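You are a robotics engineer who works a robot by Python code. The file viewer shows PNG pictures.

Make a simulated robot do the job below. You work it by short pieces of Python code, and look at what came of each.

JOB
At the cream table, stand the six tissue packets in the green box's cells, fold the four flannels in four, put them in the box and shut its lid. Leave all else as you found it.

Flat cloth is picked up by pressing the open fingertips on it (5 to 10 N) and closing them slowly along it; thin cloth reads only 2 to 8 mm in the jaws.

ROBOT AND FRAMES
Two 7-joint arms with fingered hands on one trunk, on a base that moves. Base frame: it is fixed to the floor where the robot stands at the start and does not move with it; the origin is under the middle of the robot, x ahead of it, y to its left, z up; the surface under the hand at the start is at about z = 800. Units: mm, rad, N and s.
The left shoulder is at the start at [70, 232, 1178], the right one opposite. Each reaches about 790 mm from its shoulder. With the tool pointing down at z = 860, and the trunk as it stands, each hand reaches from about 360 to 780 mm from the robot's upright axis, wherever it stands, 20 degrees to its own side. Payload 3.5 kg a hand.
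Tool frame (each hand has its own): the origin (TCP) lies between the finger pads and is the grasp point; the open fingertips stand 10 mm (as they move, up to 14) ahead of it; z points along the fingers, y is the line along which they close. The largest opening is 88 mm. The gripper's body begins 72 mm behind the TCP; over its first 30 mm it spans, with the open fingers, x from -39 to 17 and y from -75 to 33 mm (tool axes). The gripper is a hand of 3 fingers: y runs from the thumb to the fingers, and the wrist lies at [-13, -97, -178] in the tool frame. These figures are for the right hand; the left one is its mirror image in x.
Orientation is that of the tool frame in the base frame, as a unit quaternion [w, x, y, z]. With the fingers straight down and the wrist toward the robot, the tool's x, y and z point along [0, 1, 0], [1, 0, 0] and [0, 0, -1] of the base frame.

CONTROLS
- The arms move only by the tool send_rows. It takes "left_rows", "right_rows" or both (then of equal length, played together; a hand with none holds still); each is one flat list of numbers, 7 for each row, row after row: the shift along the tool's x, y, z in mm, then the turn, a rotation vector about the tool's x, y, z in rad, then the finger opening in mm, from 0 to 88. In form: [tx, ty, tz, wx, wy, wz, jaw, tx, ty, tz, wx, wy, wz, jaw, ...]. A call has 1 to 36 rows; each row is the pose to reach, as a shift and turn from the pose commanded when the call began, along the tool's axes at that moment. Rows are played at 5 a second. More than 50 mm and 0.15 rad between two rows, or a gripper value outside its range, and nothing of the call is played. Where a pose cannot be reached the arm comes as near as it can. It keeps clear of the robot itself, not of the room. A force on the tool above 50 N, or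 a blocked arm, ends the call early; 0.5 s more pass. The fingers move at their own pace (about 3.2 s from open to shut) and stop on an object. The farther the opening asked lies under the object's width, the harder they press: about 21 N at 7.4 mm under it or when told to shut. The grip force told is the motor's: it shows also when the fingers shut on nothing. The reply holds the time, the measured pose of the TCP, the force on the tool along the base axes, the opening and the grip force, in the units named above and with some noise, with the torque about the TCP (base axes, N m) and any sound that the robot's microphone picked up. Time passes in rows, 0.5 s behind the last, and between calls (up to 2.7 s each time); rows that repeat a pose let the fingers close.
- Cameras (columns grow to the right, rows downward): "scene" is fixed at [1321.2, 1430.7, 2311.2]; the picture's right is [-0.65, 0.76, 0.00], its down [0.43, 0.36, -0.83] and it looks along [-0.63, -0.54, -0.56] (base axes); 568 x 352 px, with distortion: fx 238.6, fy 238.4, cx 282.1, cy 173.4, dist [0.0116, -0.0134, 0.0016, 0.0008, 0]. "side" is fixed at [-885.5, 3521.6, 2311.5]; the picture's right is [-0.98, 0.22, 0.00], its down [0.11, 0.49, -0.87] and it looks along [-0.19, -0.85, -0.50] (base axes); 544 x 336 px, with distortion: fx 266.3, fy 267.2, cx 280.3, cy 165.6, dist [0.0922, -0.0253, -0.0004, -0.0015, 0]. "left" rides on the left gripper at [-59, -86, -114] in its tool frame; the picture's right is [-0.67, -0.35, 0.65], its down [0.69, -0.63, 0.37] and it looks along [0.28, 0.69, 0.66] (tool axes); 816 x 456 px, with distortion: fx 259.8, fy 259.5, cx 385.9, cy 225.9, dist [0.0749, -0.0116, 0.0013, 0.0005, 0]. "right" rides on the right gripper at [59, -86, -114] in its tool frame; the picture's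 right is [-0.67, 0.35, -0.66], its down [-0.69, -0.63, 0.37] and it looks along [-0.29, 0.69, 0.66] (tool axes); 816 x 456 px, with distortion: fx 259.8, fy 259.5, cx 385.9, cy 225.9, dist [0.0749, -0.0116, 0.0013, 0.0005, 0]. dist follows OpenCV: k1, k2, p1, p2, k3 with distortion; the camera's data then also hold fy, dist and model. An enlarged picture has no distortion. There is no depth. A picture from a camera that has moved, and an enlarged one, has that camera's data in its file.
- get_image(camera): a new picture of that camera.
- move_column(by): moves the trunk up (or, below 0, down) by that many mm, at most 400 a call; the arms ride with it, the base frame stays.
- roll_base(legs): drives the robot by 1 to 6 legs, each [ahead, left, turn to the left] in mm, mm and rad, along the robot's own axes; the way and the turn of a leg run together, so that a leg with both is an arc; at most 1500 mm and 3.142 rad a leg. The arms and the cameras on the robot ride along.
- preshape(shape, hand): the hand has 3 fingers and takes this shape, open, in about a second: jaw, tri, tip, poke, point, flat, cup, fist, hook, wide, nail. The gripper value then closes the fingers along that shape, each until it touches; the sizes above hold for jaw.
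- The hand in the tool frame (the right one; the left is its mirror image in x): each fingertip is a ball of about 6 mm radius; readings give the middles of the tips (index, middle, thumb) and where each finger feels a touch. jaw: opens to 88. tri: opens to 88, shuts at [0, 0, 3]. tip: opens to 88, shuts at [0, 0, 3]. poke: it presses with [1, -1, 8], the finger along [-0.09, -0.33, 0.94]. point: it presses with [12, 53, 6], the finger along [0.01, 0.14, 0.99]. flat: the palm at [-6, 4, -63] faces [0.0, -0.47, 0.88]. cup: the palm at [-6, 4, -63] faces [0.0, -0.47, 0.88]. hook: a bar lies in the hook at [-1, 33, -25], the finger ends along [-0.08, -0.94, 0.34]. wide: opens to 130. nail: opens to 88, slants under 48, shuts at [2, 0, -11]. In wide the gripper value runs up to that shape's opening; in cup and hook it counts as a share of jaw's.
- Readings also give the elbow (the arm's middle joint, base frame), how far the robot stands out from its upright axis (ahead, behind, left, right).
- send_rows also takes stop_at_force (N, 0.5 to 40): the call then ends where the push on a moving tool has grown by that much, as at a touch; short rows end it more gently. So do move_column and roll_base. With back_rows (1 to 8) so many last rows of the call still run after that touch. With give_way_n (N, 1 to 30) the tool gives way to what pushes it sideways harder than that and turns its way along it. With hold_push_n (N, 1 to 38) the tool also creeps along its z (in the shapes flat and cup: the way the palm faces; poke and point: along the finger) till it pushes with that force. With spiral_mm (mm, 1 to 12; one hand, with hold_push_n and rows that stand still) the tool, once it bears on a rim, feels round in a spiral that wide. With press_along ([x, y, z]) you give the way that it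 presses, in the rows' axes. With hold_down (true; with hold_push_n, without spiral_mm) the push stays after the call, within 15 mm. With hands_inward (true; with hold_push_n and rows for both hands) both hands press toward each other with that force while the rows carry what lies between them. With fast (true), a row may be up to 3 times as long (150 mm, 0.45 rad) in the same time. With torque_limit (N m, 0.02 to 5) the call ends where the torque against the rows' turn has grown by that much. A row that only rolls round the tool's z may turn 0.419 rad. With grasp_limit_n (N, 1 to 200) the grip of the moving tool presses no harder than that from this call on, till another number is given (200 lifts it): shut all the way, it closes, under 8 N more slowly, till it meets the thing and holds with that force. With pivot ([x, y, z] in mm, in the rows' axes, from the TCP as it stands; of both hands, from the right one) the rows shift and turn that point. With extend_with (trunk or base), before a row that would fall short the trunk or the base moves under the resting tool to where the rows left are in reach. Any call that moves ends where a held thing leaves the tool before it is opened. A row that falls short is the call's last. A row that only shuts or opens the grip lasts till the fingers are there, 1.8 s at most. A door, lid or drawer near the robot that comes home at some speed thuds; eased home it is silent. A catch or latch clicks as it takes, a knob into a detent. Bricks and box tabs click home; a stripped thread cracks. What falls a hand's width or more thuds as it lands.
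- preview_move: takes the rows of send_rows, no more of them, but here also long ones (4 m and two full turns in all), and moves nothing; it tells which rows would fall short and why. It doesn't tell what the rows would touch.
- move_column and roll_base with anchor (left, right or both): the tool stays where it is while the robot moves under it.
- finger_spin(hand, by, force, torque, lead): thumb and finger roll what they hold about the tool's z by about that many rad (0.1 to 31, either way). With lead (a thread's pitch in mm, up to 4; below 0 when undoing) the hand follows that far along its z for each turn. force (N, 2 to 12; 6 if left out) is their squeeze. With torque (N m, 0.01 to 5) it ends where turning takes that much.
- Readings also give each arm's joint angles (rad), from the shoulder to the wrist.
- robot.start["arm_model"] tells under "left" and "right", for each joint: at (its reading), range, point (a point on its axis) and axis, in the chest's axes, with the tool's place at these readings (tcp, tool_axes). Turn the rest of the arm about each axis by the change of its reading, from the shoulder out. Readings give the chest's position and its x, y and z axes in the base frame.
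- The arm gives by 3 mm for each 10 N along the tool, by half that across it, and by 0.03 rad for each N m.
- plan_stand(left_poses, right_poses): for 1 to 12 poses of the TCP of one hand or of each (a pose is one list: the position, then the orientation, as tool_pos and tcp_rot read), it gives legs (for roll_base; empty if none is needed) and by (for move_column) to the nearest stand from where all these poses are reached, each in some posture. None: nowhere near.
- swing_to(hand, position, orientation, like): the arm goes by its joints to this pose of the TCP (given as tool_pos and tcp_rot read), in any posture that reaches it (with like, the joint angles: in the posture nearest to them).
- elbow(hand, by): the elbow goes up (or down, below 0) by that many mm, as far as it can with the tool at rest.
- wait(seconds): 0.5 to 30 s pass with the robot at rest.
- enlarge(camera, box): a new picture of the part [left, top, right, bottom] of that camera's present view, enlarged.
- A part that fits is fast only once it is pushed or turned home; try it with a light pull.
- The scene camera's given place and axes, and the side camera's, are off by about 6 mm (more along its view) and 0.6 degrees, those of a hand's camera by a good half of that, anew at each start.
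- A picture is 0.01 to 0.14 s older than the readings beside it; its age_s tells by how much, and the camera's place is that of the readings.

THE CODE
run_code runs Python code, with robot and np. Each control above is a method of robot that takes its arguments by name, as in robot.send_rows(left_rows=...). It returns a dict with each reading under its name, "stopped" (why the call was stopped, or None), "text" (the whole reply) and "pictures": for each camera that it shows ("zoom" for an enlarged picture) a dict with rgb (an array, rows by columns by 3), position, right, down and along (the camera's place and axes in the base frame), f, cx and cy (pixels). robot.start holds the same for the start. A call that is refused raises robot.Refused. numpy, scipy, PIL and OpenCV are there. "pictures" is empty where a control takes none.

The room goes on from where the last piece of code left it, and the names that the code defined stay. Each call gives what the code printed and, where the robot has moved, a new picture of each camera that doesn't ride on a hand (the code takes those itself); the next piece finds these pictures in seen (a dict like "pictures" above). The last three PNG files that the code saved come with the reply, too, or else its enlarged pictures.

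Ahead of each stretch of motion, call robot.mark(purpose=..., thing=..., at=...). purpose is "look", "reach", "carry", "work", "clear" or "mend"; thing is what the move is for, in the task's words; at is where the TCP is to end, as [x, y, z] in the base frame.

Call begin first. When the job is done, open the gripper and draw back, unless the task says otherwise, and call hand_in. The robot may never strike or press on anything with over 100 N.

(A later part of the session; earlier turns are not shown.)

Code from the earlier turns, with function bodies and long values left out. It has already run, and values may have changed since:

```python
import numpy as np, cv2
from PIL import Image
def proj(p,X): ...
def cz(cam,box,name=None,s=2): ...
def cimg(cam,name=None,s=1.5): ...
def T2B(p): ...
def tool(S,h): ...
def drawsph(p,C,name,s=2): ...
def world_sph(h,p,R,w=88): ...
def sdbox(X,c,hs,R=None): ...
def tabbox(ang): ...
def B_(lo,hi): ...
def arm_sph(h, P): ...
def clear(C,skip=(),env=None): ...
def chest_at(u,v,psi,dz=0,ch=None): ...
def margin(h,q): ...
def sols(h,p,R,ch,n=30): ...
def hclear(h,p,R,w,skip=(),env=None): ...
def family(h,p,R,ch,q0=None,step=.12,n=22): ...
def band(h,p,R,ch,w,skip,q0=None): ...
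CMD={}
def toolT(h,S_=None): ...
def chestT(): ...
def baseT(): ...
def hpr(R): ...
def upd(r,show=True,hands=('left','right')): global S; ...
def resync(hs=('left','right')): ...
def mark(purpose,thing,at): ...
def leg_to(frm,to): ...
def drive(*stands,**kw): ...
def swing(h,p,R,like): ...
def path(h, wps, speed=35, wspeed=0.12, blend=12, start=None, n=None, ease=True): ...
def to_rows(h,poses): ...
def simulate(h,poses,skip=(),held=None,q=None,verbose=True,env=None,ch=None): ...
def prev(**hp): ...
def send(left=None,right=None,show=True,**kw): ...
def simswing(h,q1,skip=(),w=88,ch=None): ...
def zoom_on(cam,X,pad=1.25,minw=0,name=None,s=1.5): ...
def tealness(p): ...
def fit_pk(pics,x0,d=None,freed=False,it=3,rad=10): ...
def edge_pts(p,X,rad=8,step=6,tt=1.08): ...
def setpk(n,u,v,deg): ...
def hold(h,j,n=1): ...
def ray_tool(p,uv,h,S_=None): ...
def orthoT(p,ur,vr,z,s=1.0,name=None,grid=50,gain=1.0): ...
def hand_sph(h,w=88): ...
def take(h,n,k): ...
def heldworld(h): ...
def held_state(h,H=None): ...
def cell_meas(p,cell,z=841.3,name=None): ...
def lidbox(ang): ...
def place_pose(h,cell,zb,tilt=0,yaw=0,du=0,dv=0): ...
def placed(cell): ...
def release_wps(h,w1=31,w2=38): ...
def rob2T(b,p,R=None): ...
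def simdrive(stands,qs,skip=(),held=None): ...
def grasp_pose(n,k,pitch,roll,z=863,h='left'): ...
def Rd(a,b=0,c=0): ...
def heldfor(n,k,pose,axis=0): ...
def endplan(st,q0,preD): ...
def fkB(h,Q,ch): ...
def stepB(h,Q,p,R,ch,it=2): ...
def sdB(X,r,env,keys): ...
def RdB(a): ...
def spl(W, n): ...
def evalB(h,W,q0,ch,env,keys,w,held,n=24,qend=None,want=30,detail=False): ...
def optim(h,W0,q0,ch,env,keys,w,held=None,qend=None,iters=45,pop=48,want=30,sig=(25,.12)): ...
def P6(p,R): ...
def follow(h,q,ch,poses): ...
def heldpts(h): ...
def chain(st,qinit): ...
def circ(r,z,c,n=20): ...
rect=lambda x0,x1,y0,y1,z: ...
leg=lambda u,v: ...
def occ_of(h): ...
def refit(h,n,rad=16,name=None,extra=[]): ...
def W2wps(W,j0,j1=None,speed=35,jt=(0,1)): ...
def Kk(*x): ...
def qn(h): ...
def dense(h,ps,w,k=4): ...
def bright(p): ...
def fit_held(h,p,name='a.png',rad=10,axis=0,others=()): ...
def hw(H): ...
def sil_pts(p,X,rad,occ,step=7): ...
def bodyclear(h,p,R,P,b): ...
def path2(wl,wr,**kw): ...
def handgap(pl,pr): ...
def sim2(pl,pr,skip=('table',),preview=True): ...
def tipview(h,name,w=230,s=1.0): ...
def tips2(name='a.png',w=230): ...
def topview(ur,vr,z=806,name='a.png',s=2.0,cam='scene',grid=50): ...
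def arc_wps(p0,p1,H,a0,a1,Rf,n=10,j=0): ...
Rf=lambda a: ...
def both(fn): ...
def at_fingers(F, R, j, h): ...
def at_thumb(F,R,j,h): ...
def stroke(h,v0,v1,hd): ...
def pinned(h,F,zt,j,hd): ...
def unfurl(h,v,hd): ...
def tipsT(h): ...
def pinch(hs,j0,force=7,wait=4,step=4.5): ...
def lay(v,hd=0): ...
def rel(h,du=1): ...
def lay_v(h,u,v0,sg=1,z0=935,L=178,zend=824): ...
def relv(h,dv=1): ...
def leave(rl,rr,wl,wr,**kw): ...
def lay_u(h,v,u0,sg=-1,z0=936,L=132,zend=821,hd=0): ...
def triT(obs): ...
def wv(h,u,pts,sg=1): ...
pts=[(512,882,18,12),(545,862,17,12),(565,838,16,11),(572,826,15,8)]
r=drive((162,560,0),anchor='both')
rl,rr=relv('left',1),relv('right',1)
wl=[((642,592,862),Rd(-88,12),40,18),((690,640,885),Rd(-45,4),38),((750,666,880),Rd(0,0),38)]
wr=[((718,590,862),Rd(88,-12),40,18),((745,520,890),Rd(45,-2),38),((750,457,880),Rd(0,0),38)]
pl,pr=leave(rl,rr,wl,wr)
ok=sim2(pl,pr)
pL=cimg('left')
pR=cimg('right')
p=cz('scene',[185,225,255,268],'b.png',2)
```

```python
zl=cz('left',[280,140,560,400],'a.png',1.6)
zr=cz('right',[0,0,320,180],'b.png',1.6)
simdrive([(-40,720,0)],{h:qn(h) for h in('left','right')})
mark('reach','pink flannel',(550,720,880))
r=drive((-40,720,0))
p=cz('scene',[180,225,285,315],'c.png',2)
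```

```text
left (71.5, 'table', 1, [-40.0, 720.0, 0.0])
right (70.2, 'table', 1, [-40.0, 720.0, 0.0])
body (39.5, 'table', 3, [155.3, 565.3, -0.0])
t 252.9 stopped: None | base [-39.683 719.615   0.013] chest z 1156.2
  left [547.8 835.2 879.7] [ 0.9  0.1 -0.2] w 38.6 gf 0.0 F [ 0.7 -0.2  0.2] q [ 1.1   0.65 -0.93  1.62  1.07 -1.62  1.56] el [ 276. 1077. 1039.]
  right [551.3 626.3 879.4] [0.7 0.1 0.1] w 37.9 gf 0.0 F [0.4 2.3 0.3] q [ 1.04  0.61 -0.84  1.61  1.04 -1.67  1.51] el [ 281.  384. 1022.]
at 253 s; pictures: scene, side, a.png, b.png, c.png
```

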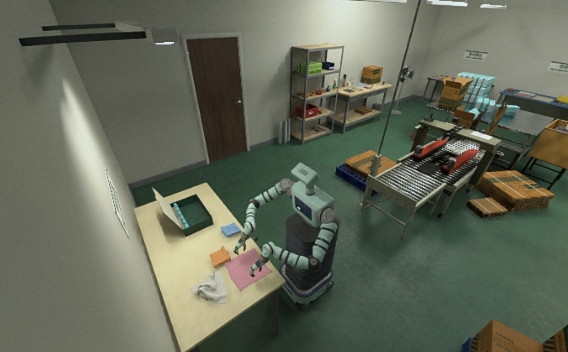

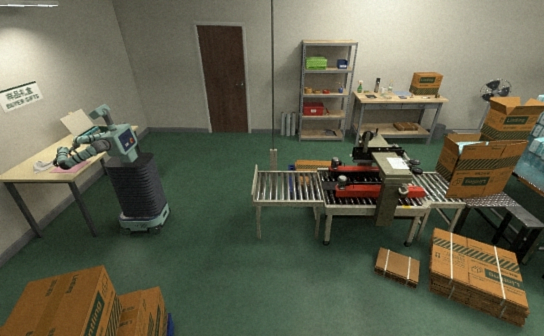

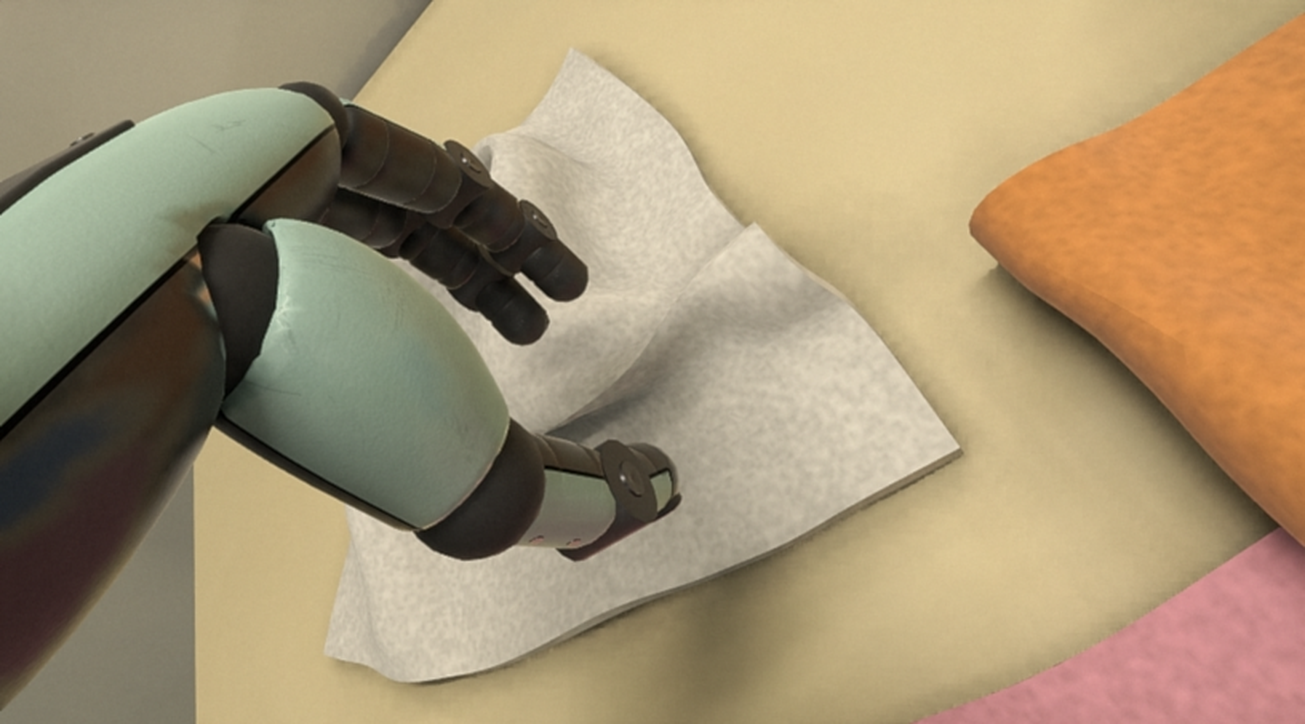

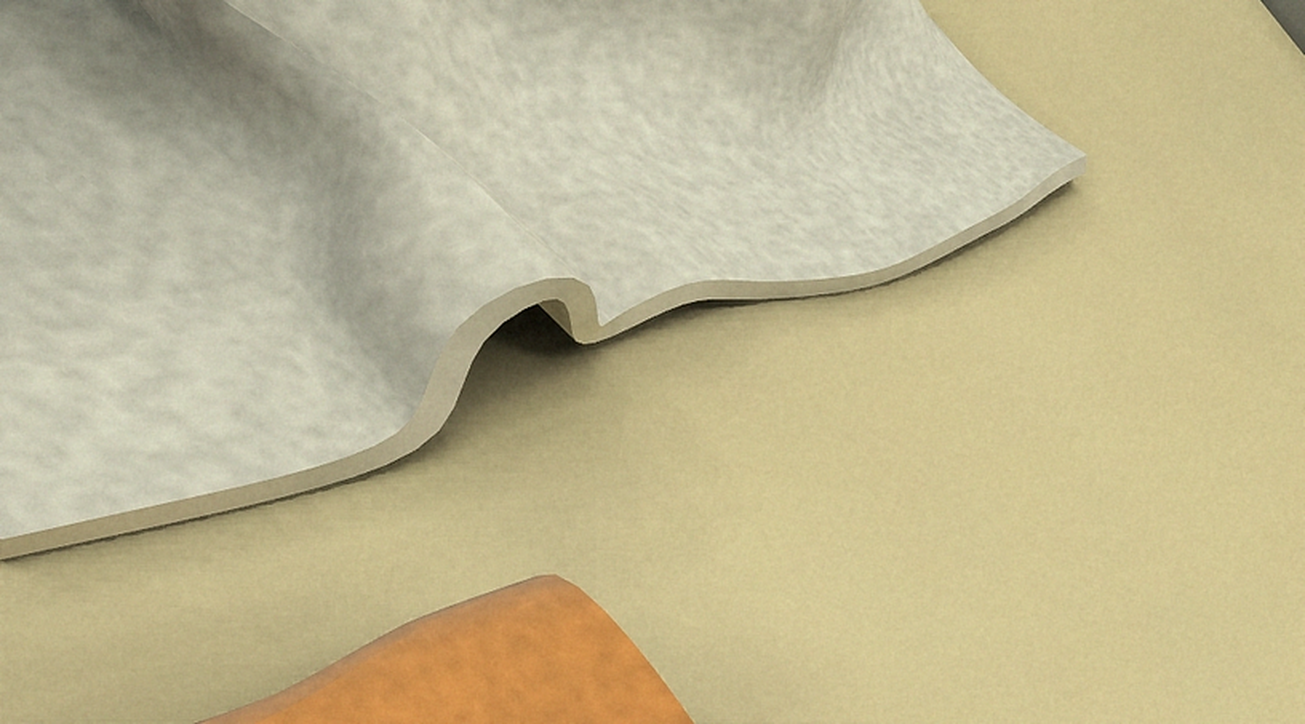

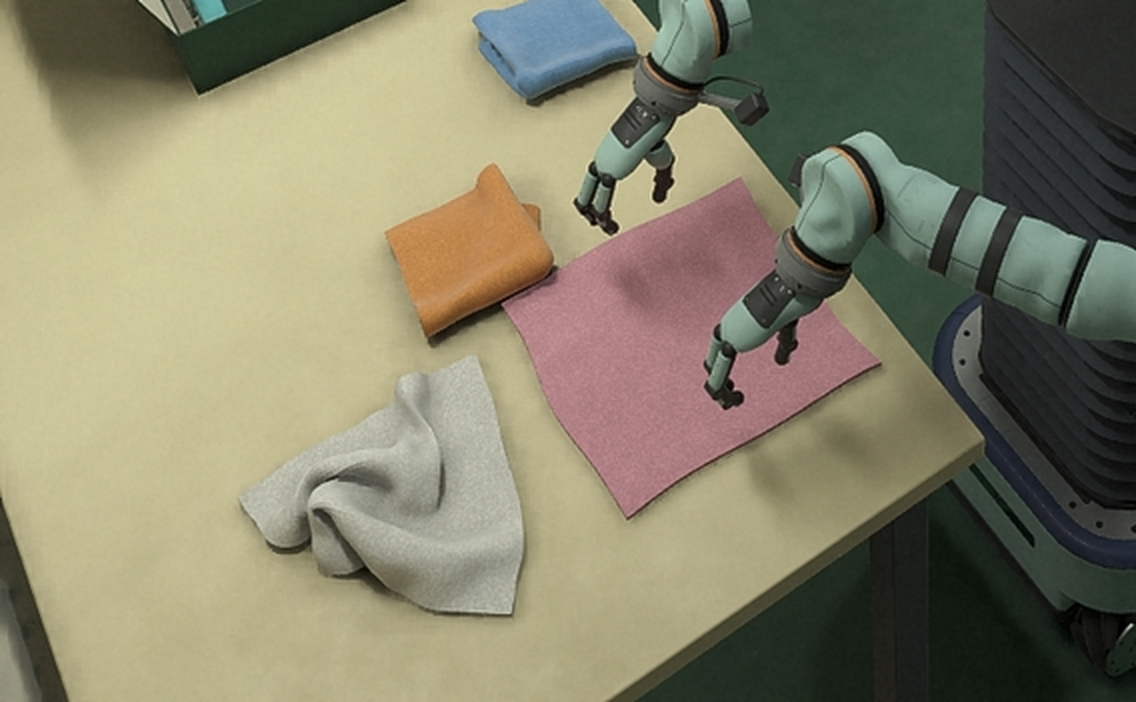

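```python
p=topview((400,710),(570,880),z=806,name='a.png',s=2.5)
p=topview((580,790),(420,640),z=815,name='b.png',s=3.5)
p=zoom_on('side',T2B([[600,440,800],[760,610,850],[600,610,800],[760,440,850]]),name='c.png',s=2)
```

```text
at 253 s; pictures: a.png, b.png, c.png
```

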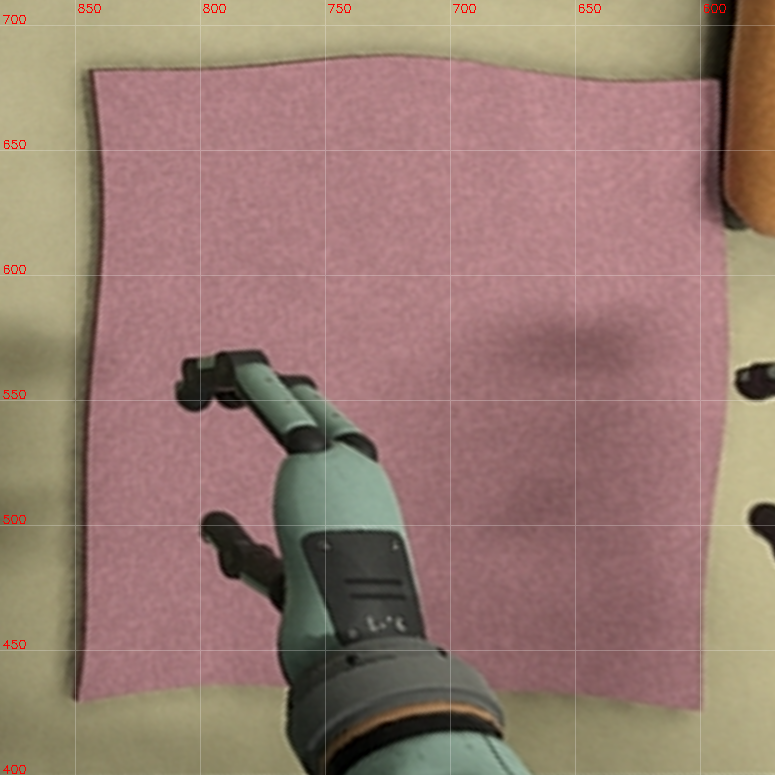

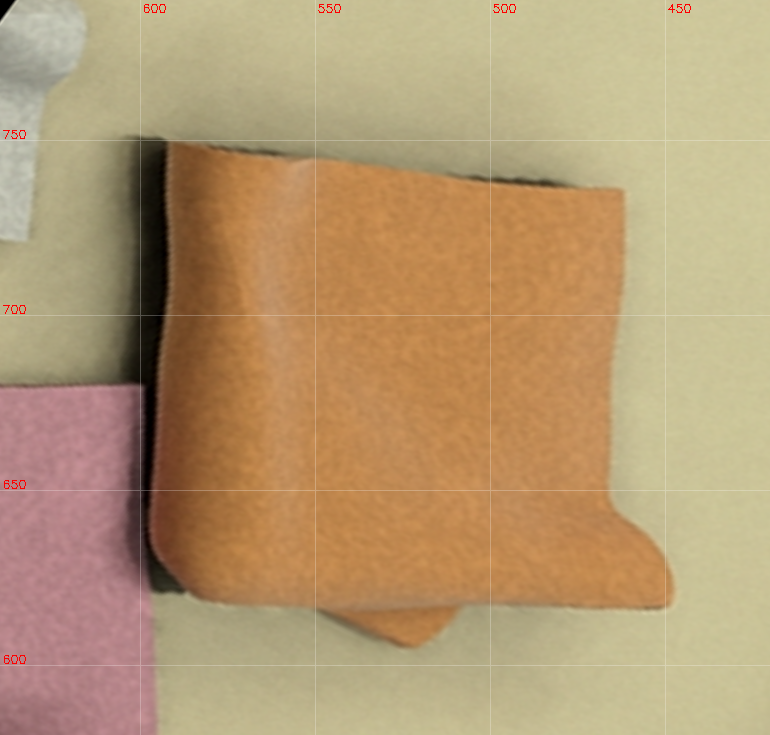

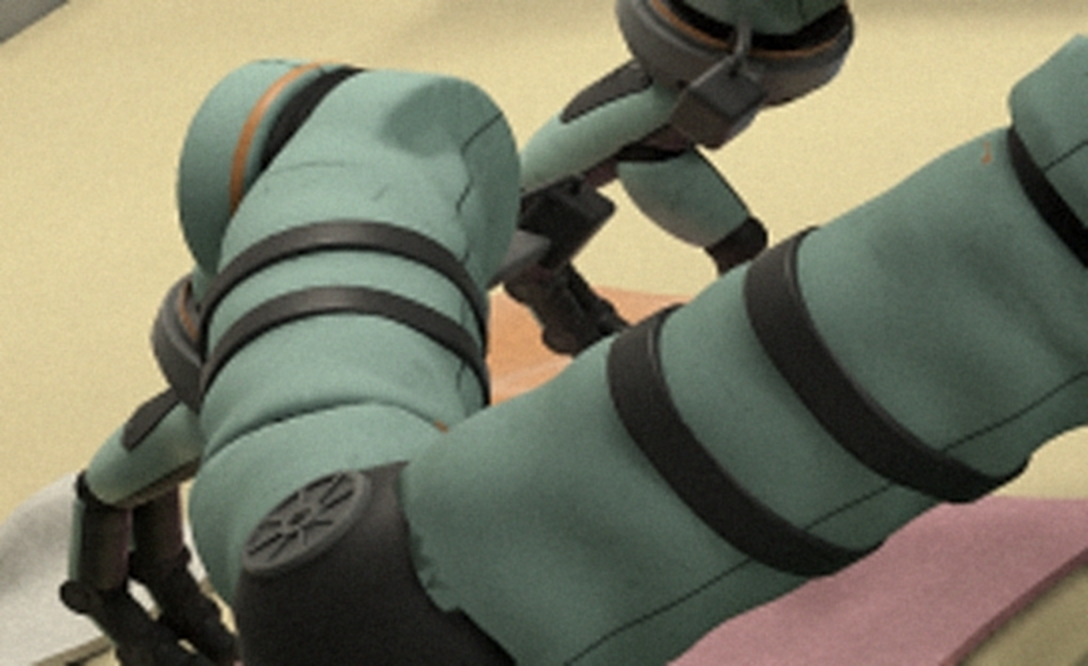

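```python
X=T2B([[600,440,800],[760,610,850],[600,610,800],[760,440,850],[600,440,850]])
pL=cimg('left');pR=cimg('right'); Image.fromarray(np.hstack([pL['rgb'],pR['rgb']])).save('a.png')
print(proj(pL,X).round(),proj(pR,X).round())
zl=zoom_on('left',X,name='b.png',s=1.5)
zr=zoom_on('right',X,name='c.png',s=1.5)
```

```text
[[2598386.     -84.]
 [    499.     -49.]
 [    695.      15.]
 [    694.    -289.]
 [2598386.    1043.]] [[462. 372.]
 [435. 161.]
 [352. 267.]
 [510. 254.]
 [508. 372.]]
at 253 s; pictures: a.png, b.png, c.png
```

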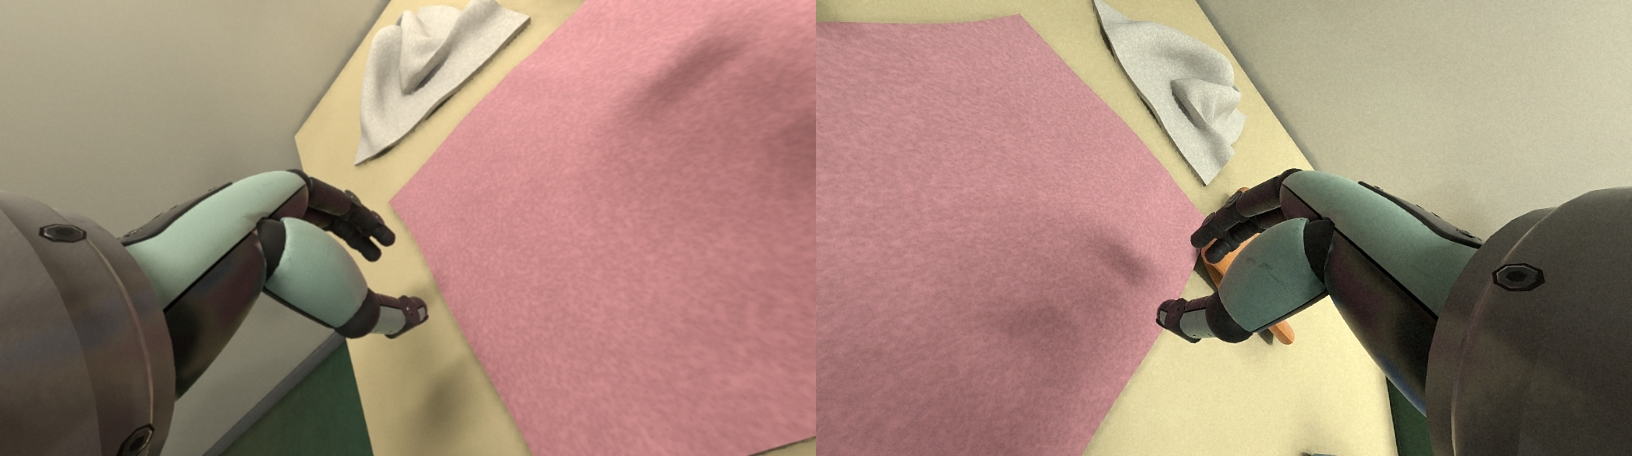

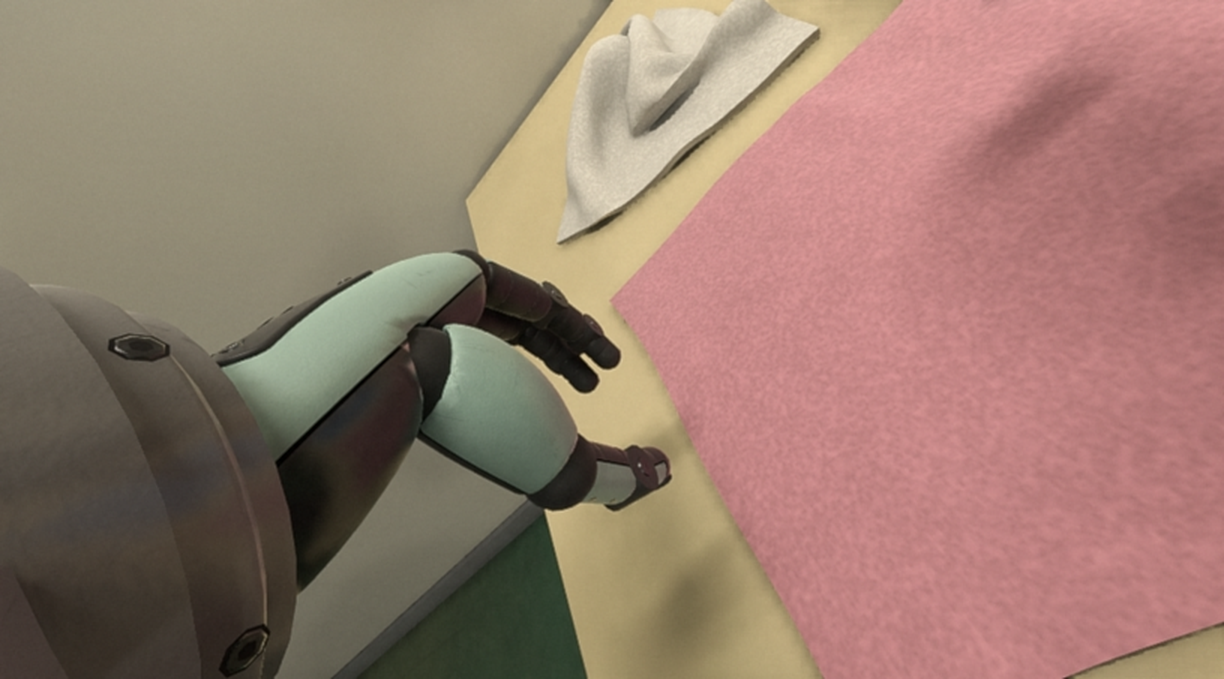

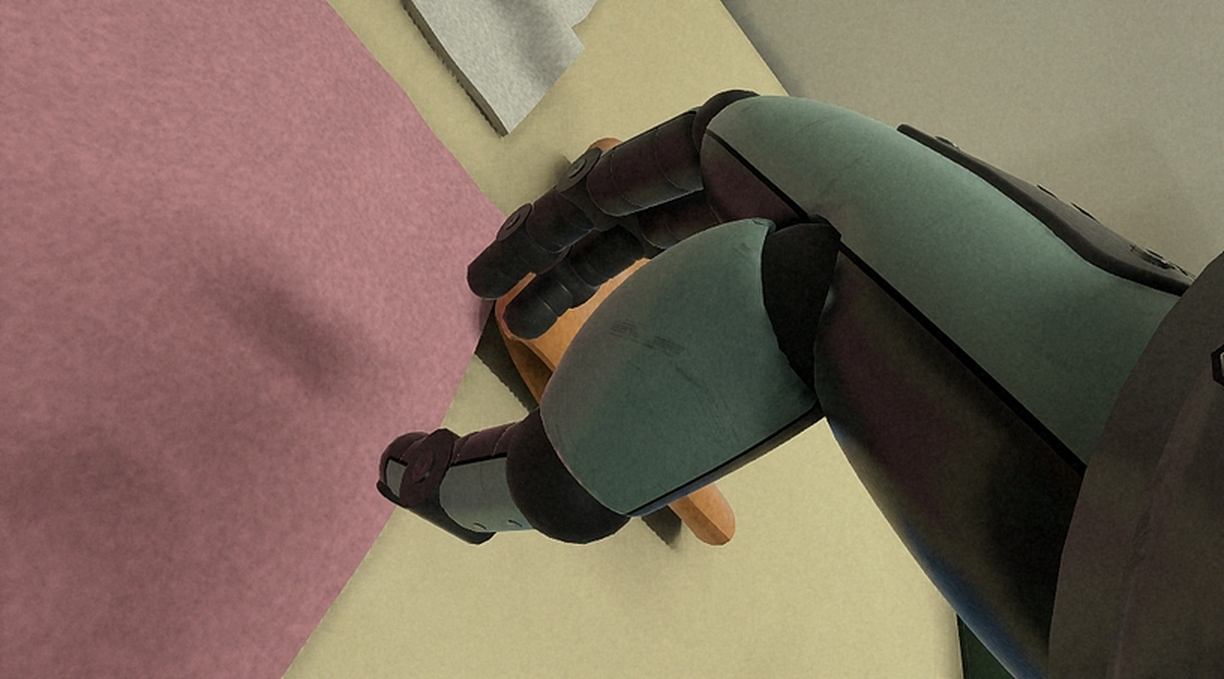

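```python
pl,pr=path2([((557,822,835),Rd(-1,0),38,30),((557,822,818),None,38,14)],[((553,613,835),Rd(-1,0),38,30),((553,613,818),None,38,14)])
ok=sim2(pl,pr)
if ok:
    mark('reach','pink flannel',(555,718,812))
    r=send(pl,pr,show=False)
    if not r['stopped']:
        pinch(('left','right'),38,7,wait=3)
tips2('a.png'); p=topview((400,710),(570,880),z=806,name='b.png',s=2)
```

```text
sim left: n=4 hand (511.9, 'wall', 10, 2) arm (634.1, 'wall', 10, 2) held (1000000000.0,) ikerr 0.0 margin 0.95 q [ 1.06  0.56 -0.99  1.44  0.91 -1.41  1.45] el [ 275. 1055. 1014.]
sim right: n=4 hand (391.3, 'bf', 18, 3) arm (334.0, 'bl', 5, 0) held (1000000000.0,) ikerr 0.0 margin 0.93 q [ 0.97  0.58 -0.89  1.5   0.88 -1.49  1.47] el [268. 385. 999.]
hand gap 41
['every row is in reach']
t 259.9 stopped: None | base [-39.564 719.54    0.013] chest z 1156.3
   left_mean force : [1.89, -1.18, 5.84]
   right_mean force : [1.25, -0.31, 5.48]
   left joints allow a turn about the tool's z of : [1.745, -1.396]
   right joints allow a turn about the tool's z of : [1.571, -1.92]
  left [557.1 822.1 811.5] [-1.   0.5  0.2] w 7.6 gf 20.7 F [ 1.6 -0.5  7.7] q [ 1.04  0.55 -0.99  1.43  0.89 -1.41  1.45] el [ 271. 1054. 1010.]
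  right [552.4 614.  810.9] [-1.  -0.   0.2] w 8.5 gf 21.2 F [0.4 1.4 5.7] q [ 0.96  0.57 -0.89  1.5   0.87 -1.48  1.46] el [264. 385. 994.]
   off target [ 0.1  0.1 -6.5] [ 0.004 -0.008 -0.   ]
   off target [-0.6  1.  -7.1] [ 0.003  0.    -0.   ]
left tips [[565.0, 816.3, 808.6], [566.6, 831.0, 809.8], [552.4, 819.2, 810.1]]
right tips [[560.3, 616.8, 808.5], [560.0, 604.4, 808.6], [547.1, 614.8, 810.4]]
at 260 s; pictures: scene, side, a.png, b.png
```

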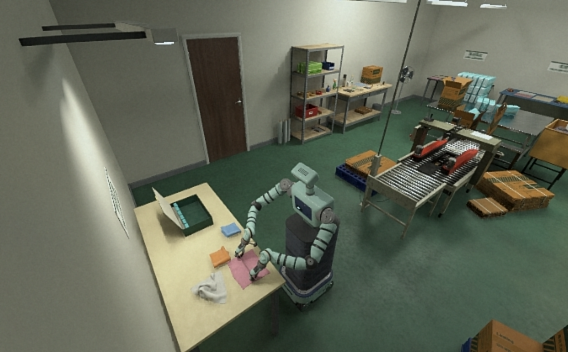

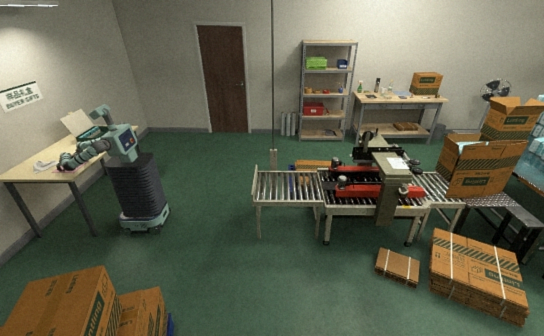

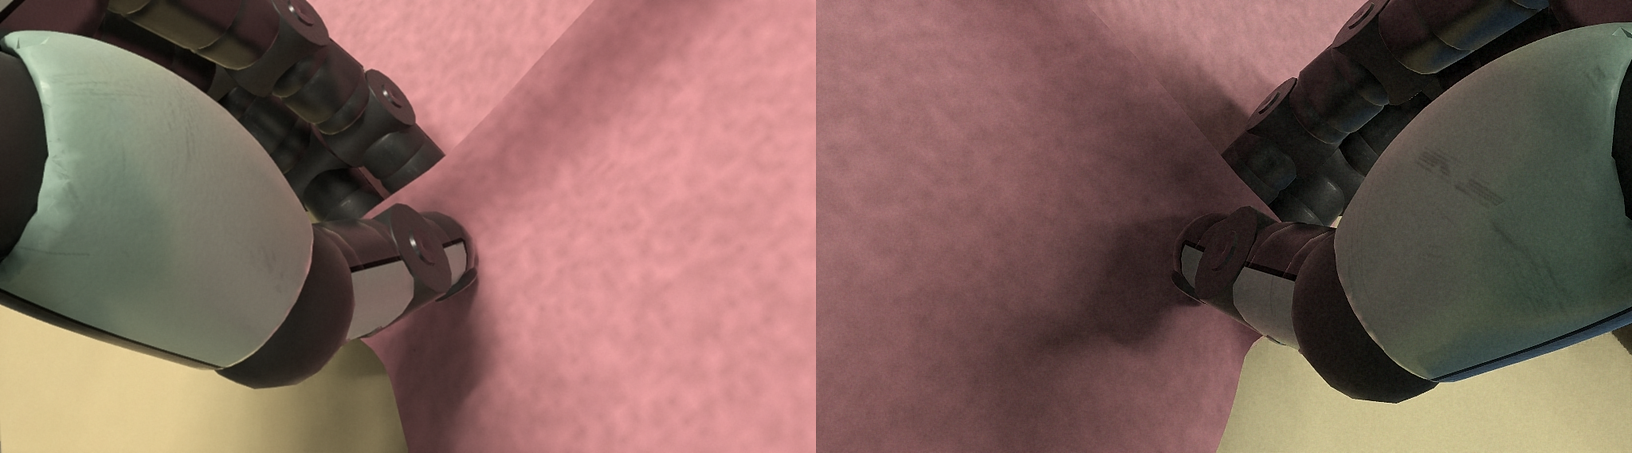

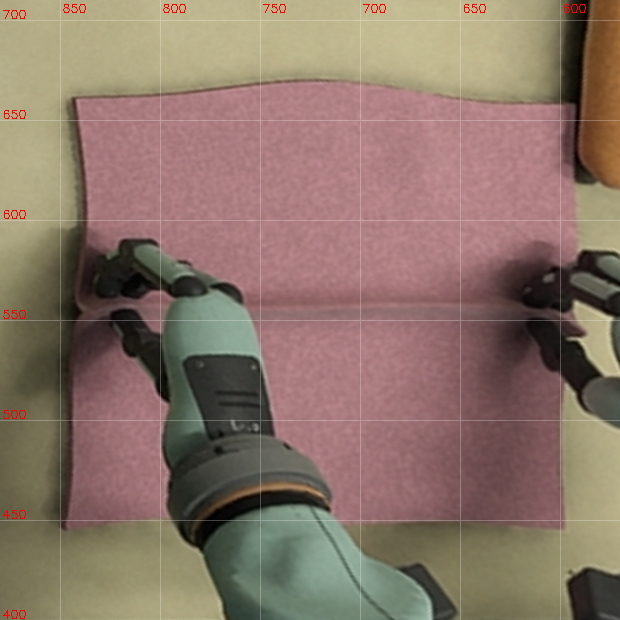

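```python
vl,vr=828,617
pl,pr=path2([((558,824,835),Rd(-1,0),0,12),((562,vl,900),Rd(0,-2),0,20),((566,vl,936),Rd(0,-4),0,16)],
            [((554,614,835),Rd(-1,0),0,12),((561,vr,900),Rd(0,-2),0,20),((566,vr,936),Rd(0,-4),0,16)])
ok=sim2(pl,pr)
if ok:
    mark('work','pink flannel',(566,722,936))
    send(pl,pr)
pL=cimg('left');pR=cimg('right'); Image.fromarray(np.hstack([pL['rgb'],pR['rgb']])).save('a.png')
p=cz('scene',[205,235,285,290],'b.png',2)
```

```text
sim left: n=9 hand (510.0, 'wall', 5, 8) arm (612.6, 'wall', 10, 8) held (1000000000.0,) ikerr 0.0 margin 0.95 q [ 1.24  0.61 -0.87  1.48  1.27 -1.73  1.48] el [ 299. 1057. 1072.]
sim right: n=9 hand (391.7, 'bl', 18, 0) arm (335.2, 'bf', 5, 5) held (1000000000.0,) ikerr 0.0 margin 0.97 q [ 1.16  0.61 -0.77  1.52  1.25 -1.8   1.47] el [ 299.  392. 1055.]
hand gap 40
['every row is in reach']
t 262.1 stopped: None | base [-39.564 719.54    0.013] chest z 1156.2
   left joints allow a turn about the tool's z of : [1.745, -1.222]
   right joints allow a turn about the tool's z of : [1.222, -1.745]
  left [567.  826.9 934.6] [ 0.  -4.2 -0.1] w 6.9 gf 21.0 F [ 1.  -4.4 -0.8] q [ 1.23  0.62 -0.86  1.5   1.28 -1.74  1.48] el [ 297. 1056. 1070.]
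  right [566.  616.7 935.9] [ 0.  -3.9 -0.3] w 8.3 gf 20.5 F [-0.7  2.9 -2.2] q [ 1.15  0.61 -0.75  1.54  1.25 -1.83  1.49] el [ 299.  391. 1052.]
   off target [ 1.  -1.1 -1.4] [-0.002  0.004  0.001]
   off target [ 0.  -0.3 -0.1] [-0.005 -0.002  0.001]
at 263 s; pictures: scene, side, a.png, b.png
```

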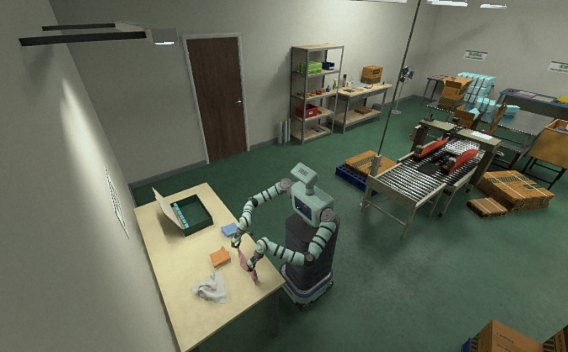

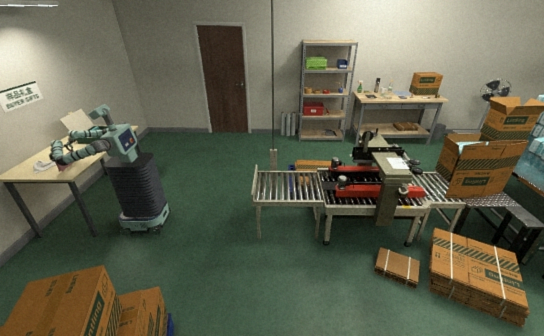

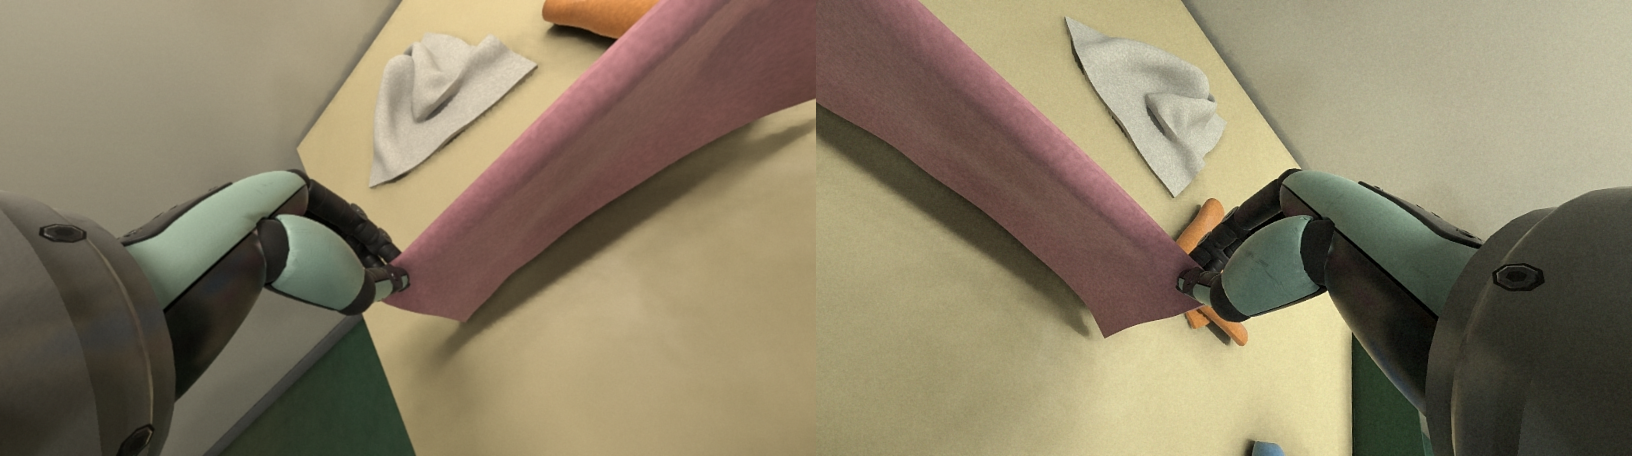

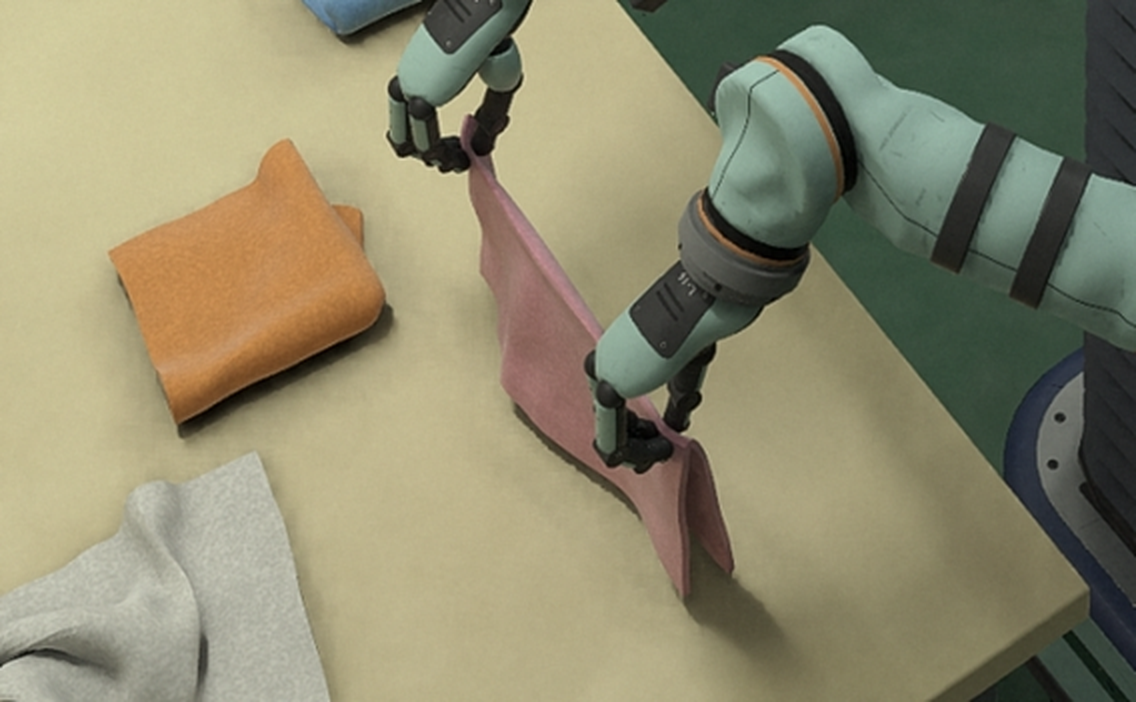

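```python
pl,pr=path2(lay_u('left',826,566,-1,L=136,hd=0)[1:],lay_u('right',618,566,-1,L=136,hd=0)[1:])
ok=sim2(pl,pr)
if ok:
    mark('work','pink flannel',(430,722,821))
    send(pl,pr)
zr=zoom_on('right',T2B([[600,440,800],[760,610,850],[600,610,800],[760,440,850],[600,440,850]]),name='a.png',s=1.5)
p=cz('scene',[215,240,290,290],'b.png',2)
orthoT(p,(390,610),(570,880),812,2.5,'c.png')
```

```text
sim left: n=16 hand (514.8, 'wall', 5, 0) arm (618.6, 'wall', 10, 0) held (1000000000.0,) ikerr 0.0 margin 0.44 q [ 0.77  0.7  -1.1   2.07  0.51 -1.73  1.92] el [ 207. 1114.  969.]
sim right: n=16 hand (418.1, 'bf', 16, 5) arm (330.3, 'bf', 5, 3) held (1000000000.0,) ikerr 0.0 margin 0.42 q [ 0.67  0.69 -1.01  2.09  0.48 -1.73  1.85] el [197. 334. 954.]
hand gap 40
['every row is in reach']
t 268.1 stopped: None | base [-39.564 719.54    0.013] chest z 1156.4
   left joints allow a turn about the tool's z of : [4.189, -1.396]
   right joints allow a turn about the tool's z of : [1.222, -1.396]
  left [429.3 825.3 820.8] [ 0.  14.4 -0.2] w 4.3 gf 21.3 F [ 2.  -1.4  1.7] q [ 0.77  0.71 -1.1   2.08  0.53 -1.73  1.92] el [ 206. 1114.  971.]
  right [430.  617.1 821.1] [ 0.3 14.8  0. ] w 7.8 gf 20.6 F [1.1 1.3 1.6] q [ 0.68  0.7  -1.01  2.1   0.49 -1.74  1.85] el [196. 332. 956.]
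   off target [-0.7 -0.7 -0.2] [-0.004  0.01  -0.   ]
   off target [-0.  -0.9  0.1] [0.001 0.004 0.006]
at 268 s; pictures: scene, side, a.png, b.png, c.png
```

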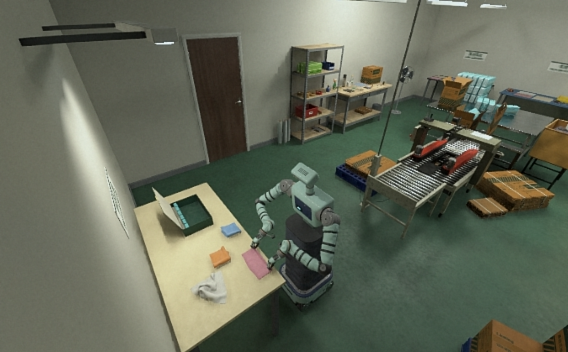

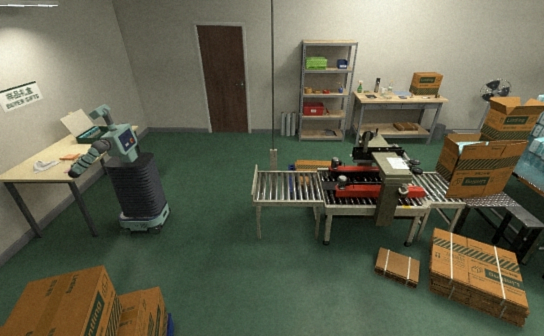

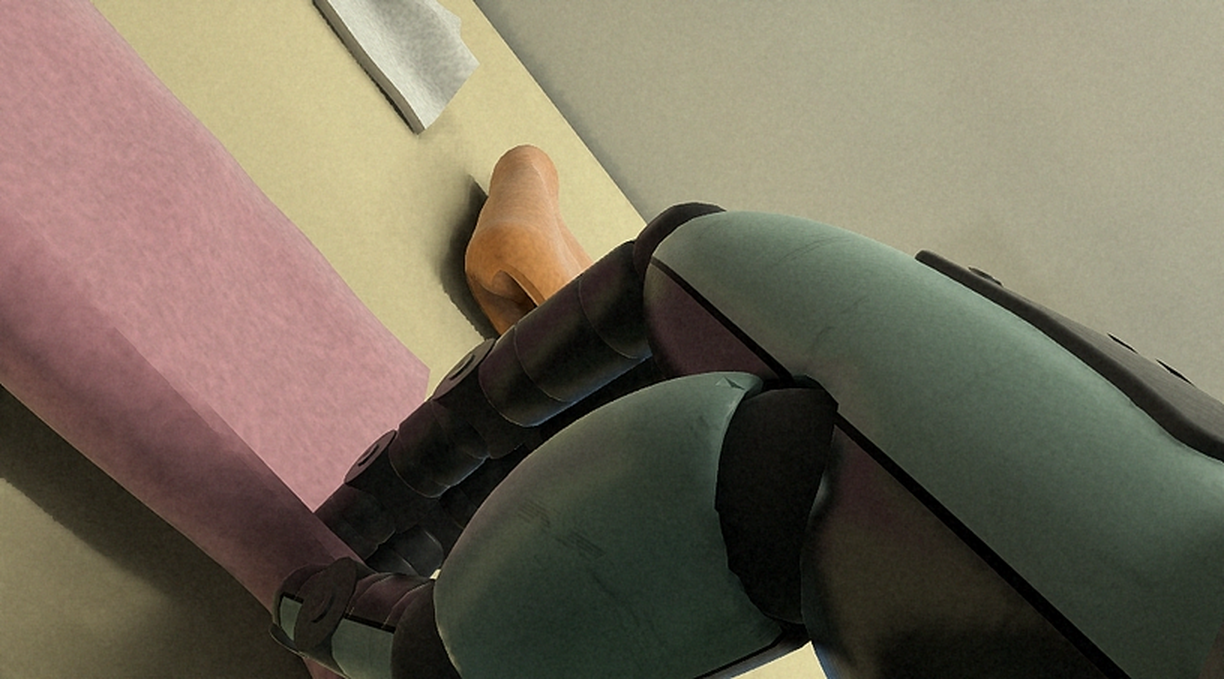

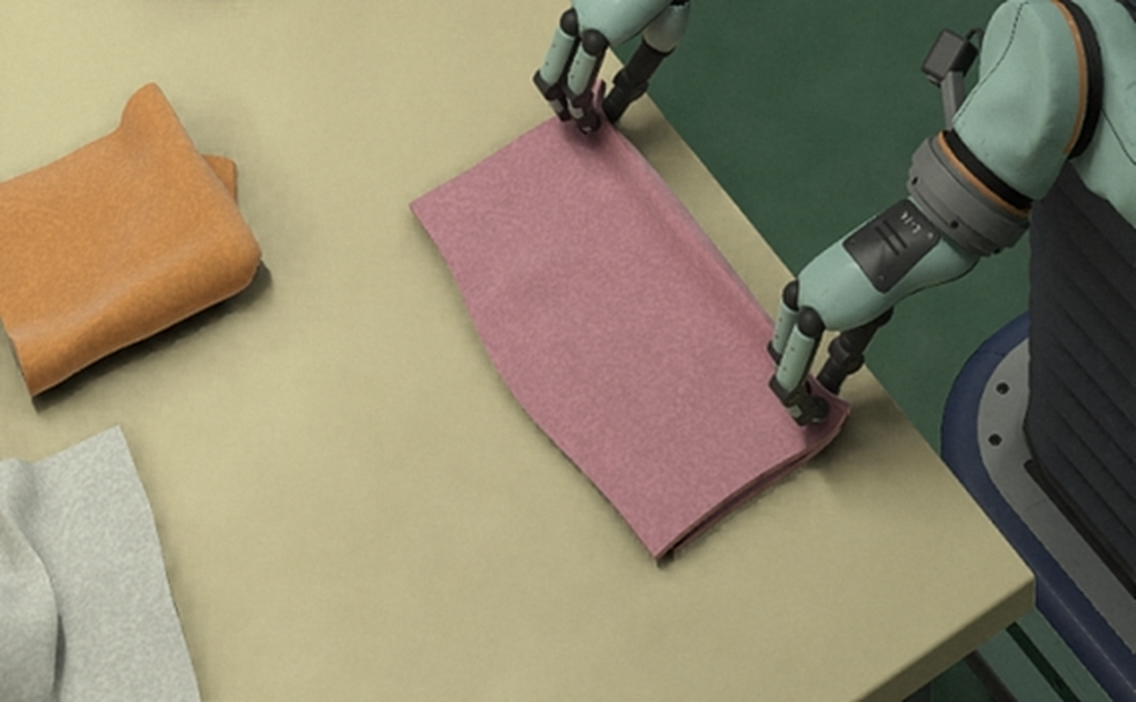

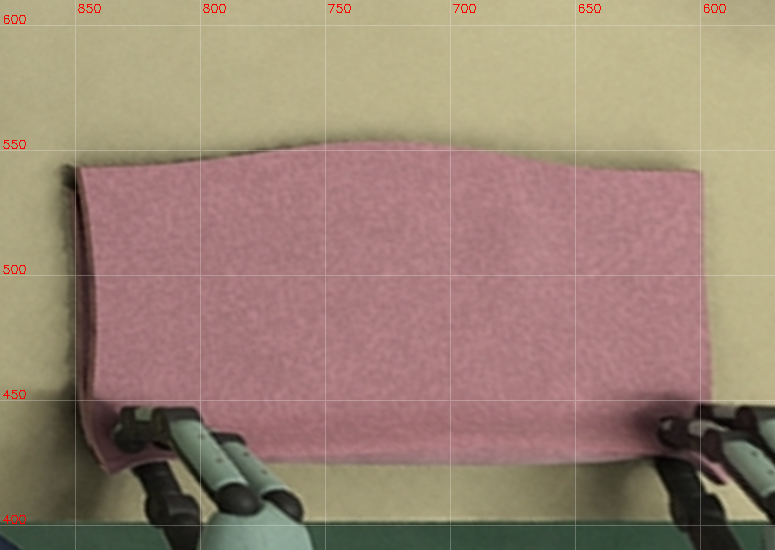

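```python
rl,rr=rel('left',-1),rel('right',-1)
wl=[((420,825,850),Rd(-8,12),44,20),((425,792,868),Rd(-50,4),56),((434,731,856),Rd(-88,0),56),((434,723.5,838),Rd(-90,0),56,15)]
wr=[((420,617,850),Rd(8,12),44,20),((478,632,868),Rd(50,4),56),((514,712,856),Rd(88,0),56),((514,723.5,838),Rd(90,0),56,15)]
pl,pr=leave(rl,rr,wl,wr)
ok=sim2(pl,pr)
if ok and handgap(pl,pr)>12:
    mark('reach','pink flannel',(474,723,838))
    send(pl,pr)
pL=cimg('left');pR=cimg('right'); Image.fromarray(np.hstack([pL['rgb'],pR['rgb']])).save('a.png')
p=cz('scene',[215,240,290,290],'b.png',2)
orthoT(p,(390,610),(570,880),812,2.5,'c.png')
```

```text
sim left: n=19 hand (508.0, 'bl', 10, 18) arm (643.8, 'wall', 10, 18) held (1000000000.0,) ikerr 0.0 margin 0.35 q [ 1.3   0.65 -1.34  1.52  1.94 -0.93 -0.38] el [ 301. 1059. 1082.]
sim right: n=19 hand (374.0, 'bl', 20, 11) arm (334.4, 'bf', 7, 12) held (1000000000.0,) ikerr 0.0 margin 0.34 q [ 1.28  0.5  -1.16  1.08  2.09 -1.16 -0.62] el [ 316.  438. 1065.]
hand gap 24
['every row is in reach']
t 272.3 stopped: None | base [-39.564 719.54    0.013] chest z 1155.3
   left joints allow a turn about the tool's z of : [1.222, -2.094]
   right joints allow a turn about the tool's z of : [1.396, -0.524]
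  left [433.8 723.4 837.2] [-90.1   0.1  -0.6] w 55.2 gf 0.0 F [ 2.1 -0.4  0.5] q [ 1.28  0.66 -1.31  1.54  1.92 -0.97 -0.36] el [ 299. 1061. 1077.]
  right [514.8 722.6 837.6] [90.2 -0.1  0.2] w 58.0 gf 0.0 F [1.3 1.3 1. ] q [ 1.26  0.5  -1.11  1.11  2.05 -1.19 -0.58] el [ 314.  434. 1059.]
   off target [-0.2 -0.1 -0.8] [-0.001  0.01  -0.002]
   off target [ 0.8 -0.9 -0.4] [-0.002  0.004  0.004]
at 272 s; pictures: scene, side, a.png, b.png, c.png
```

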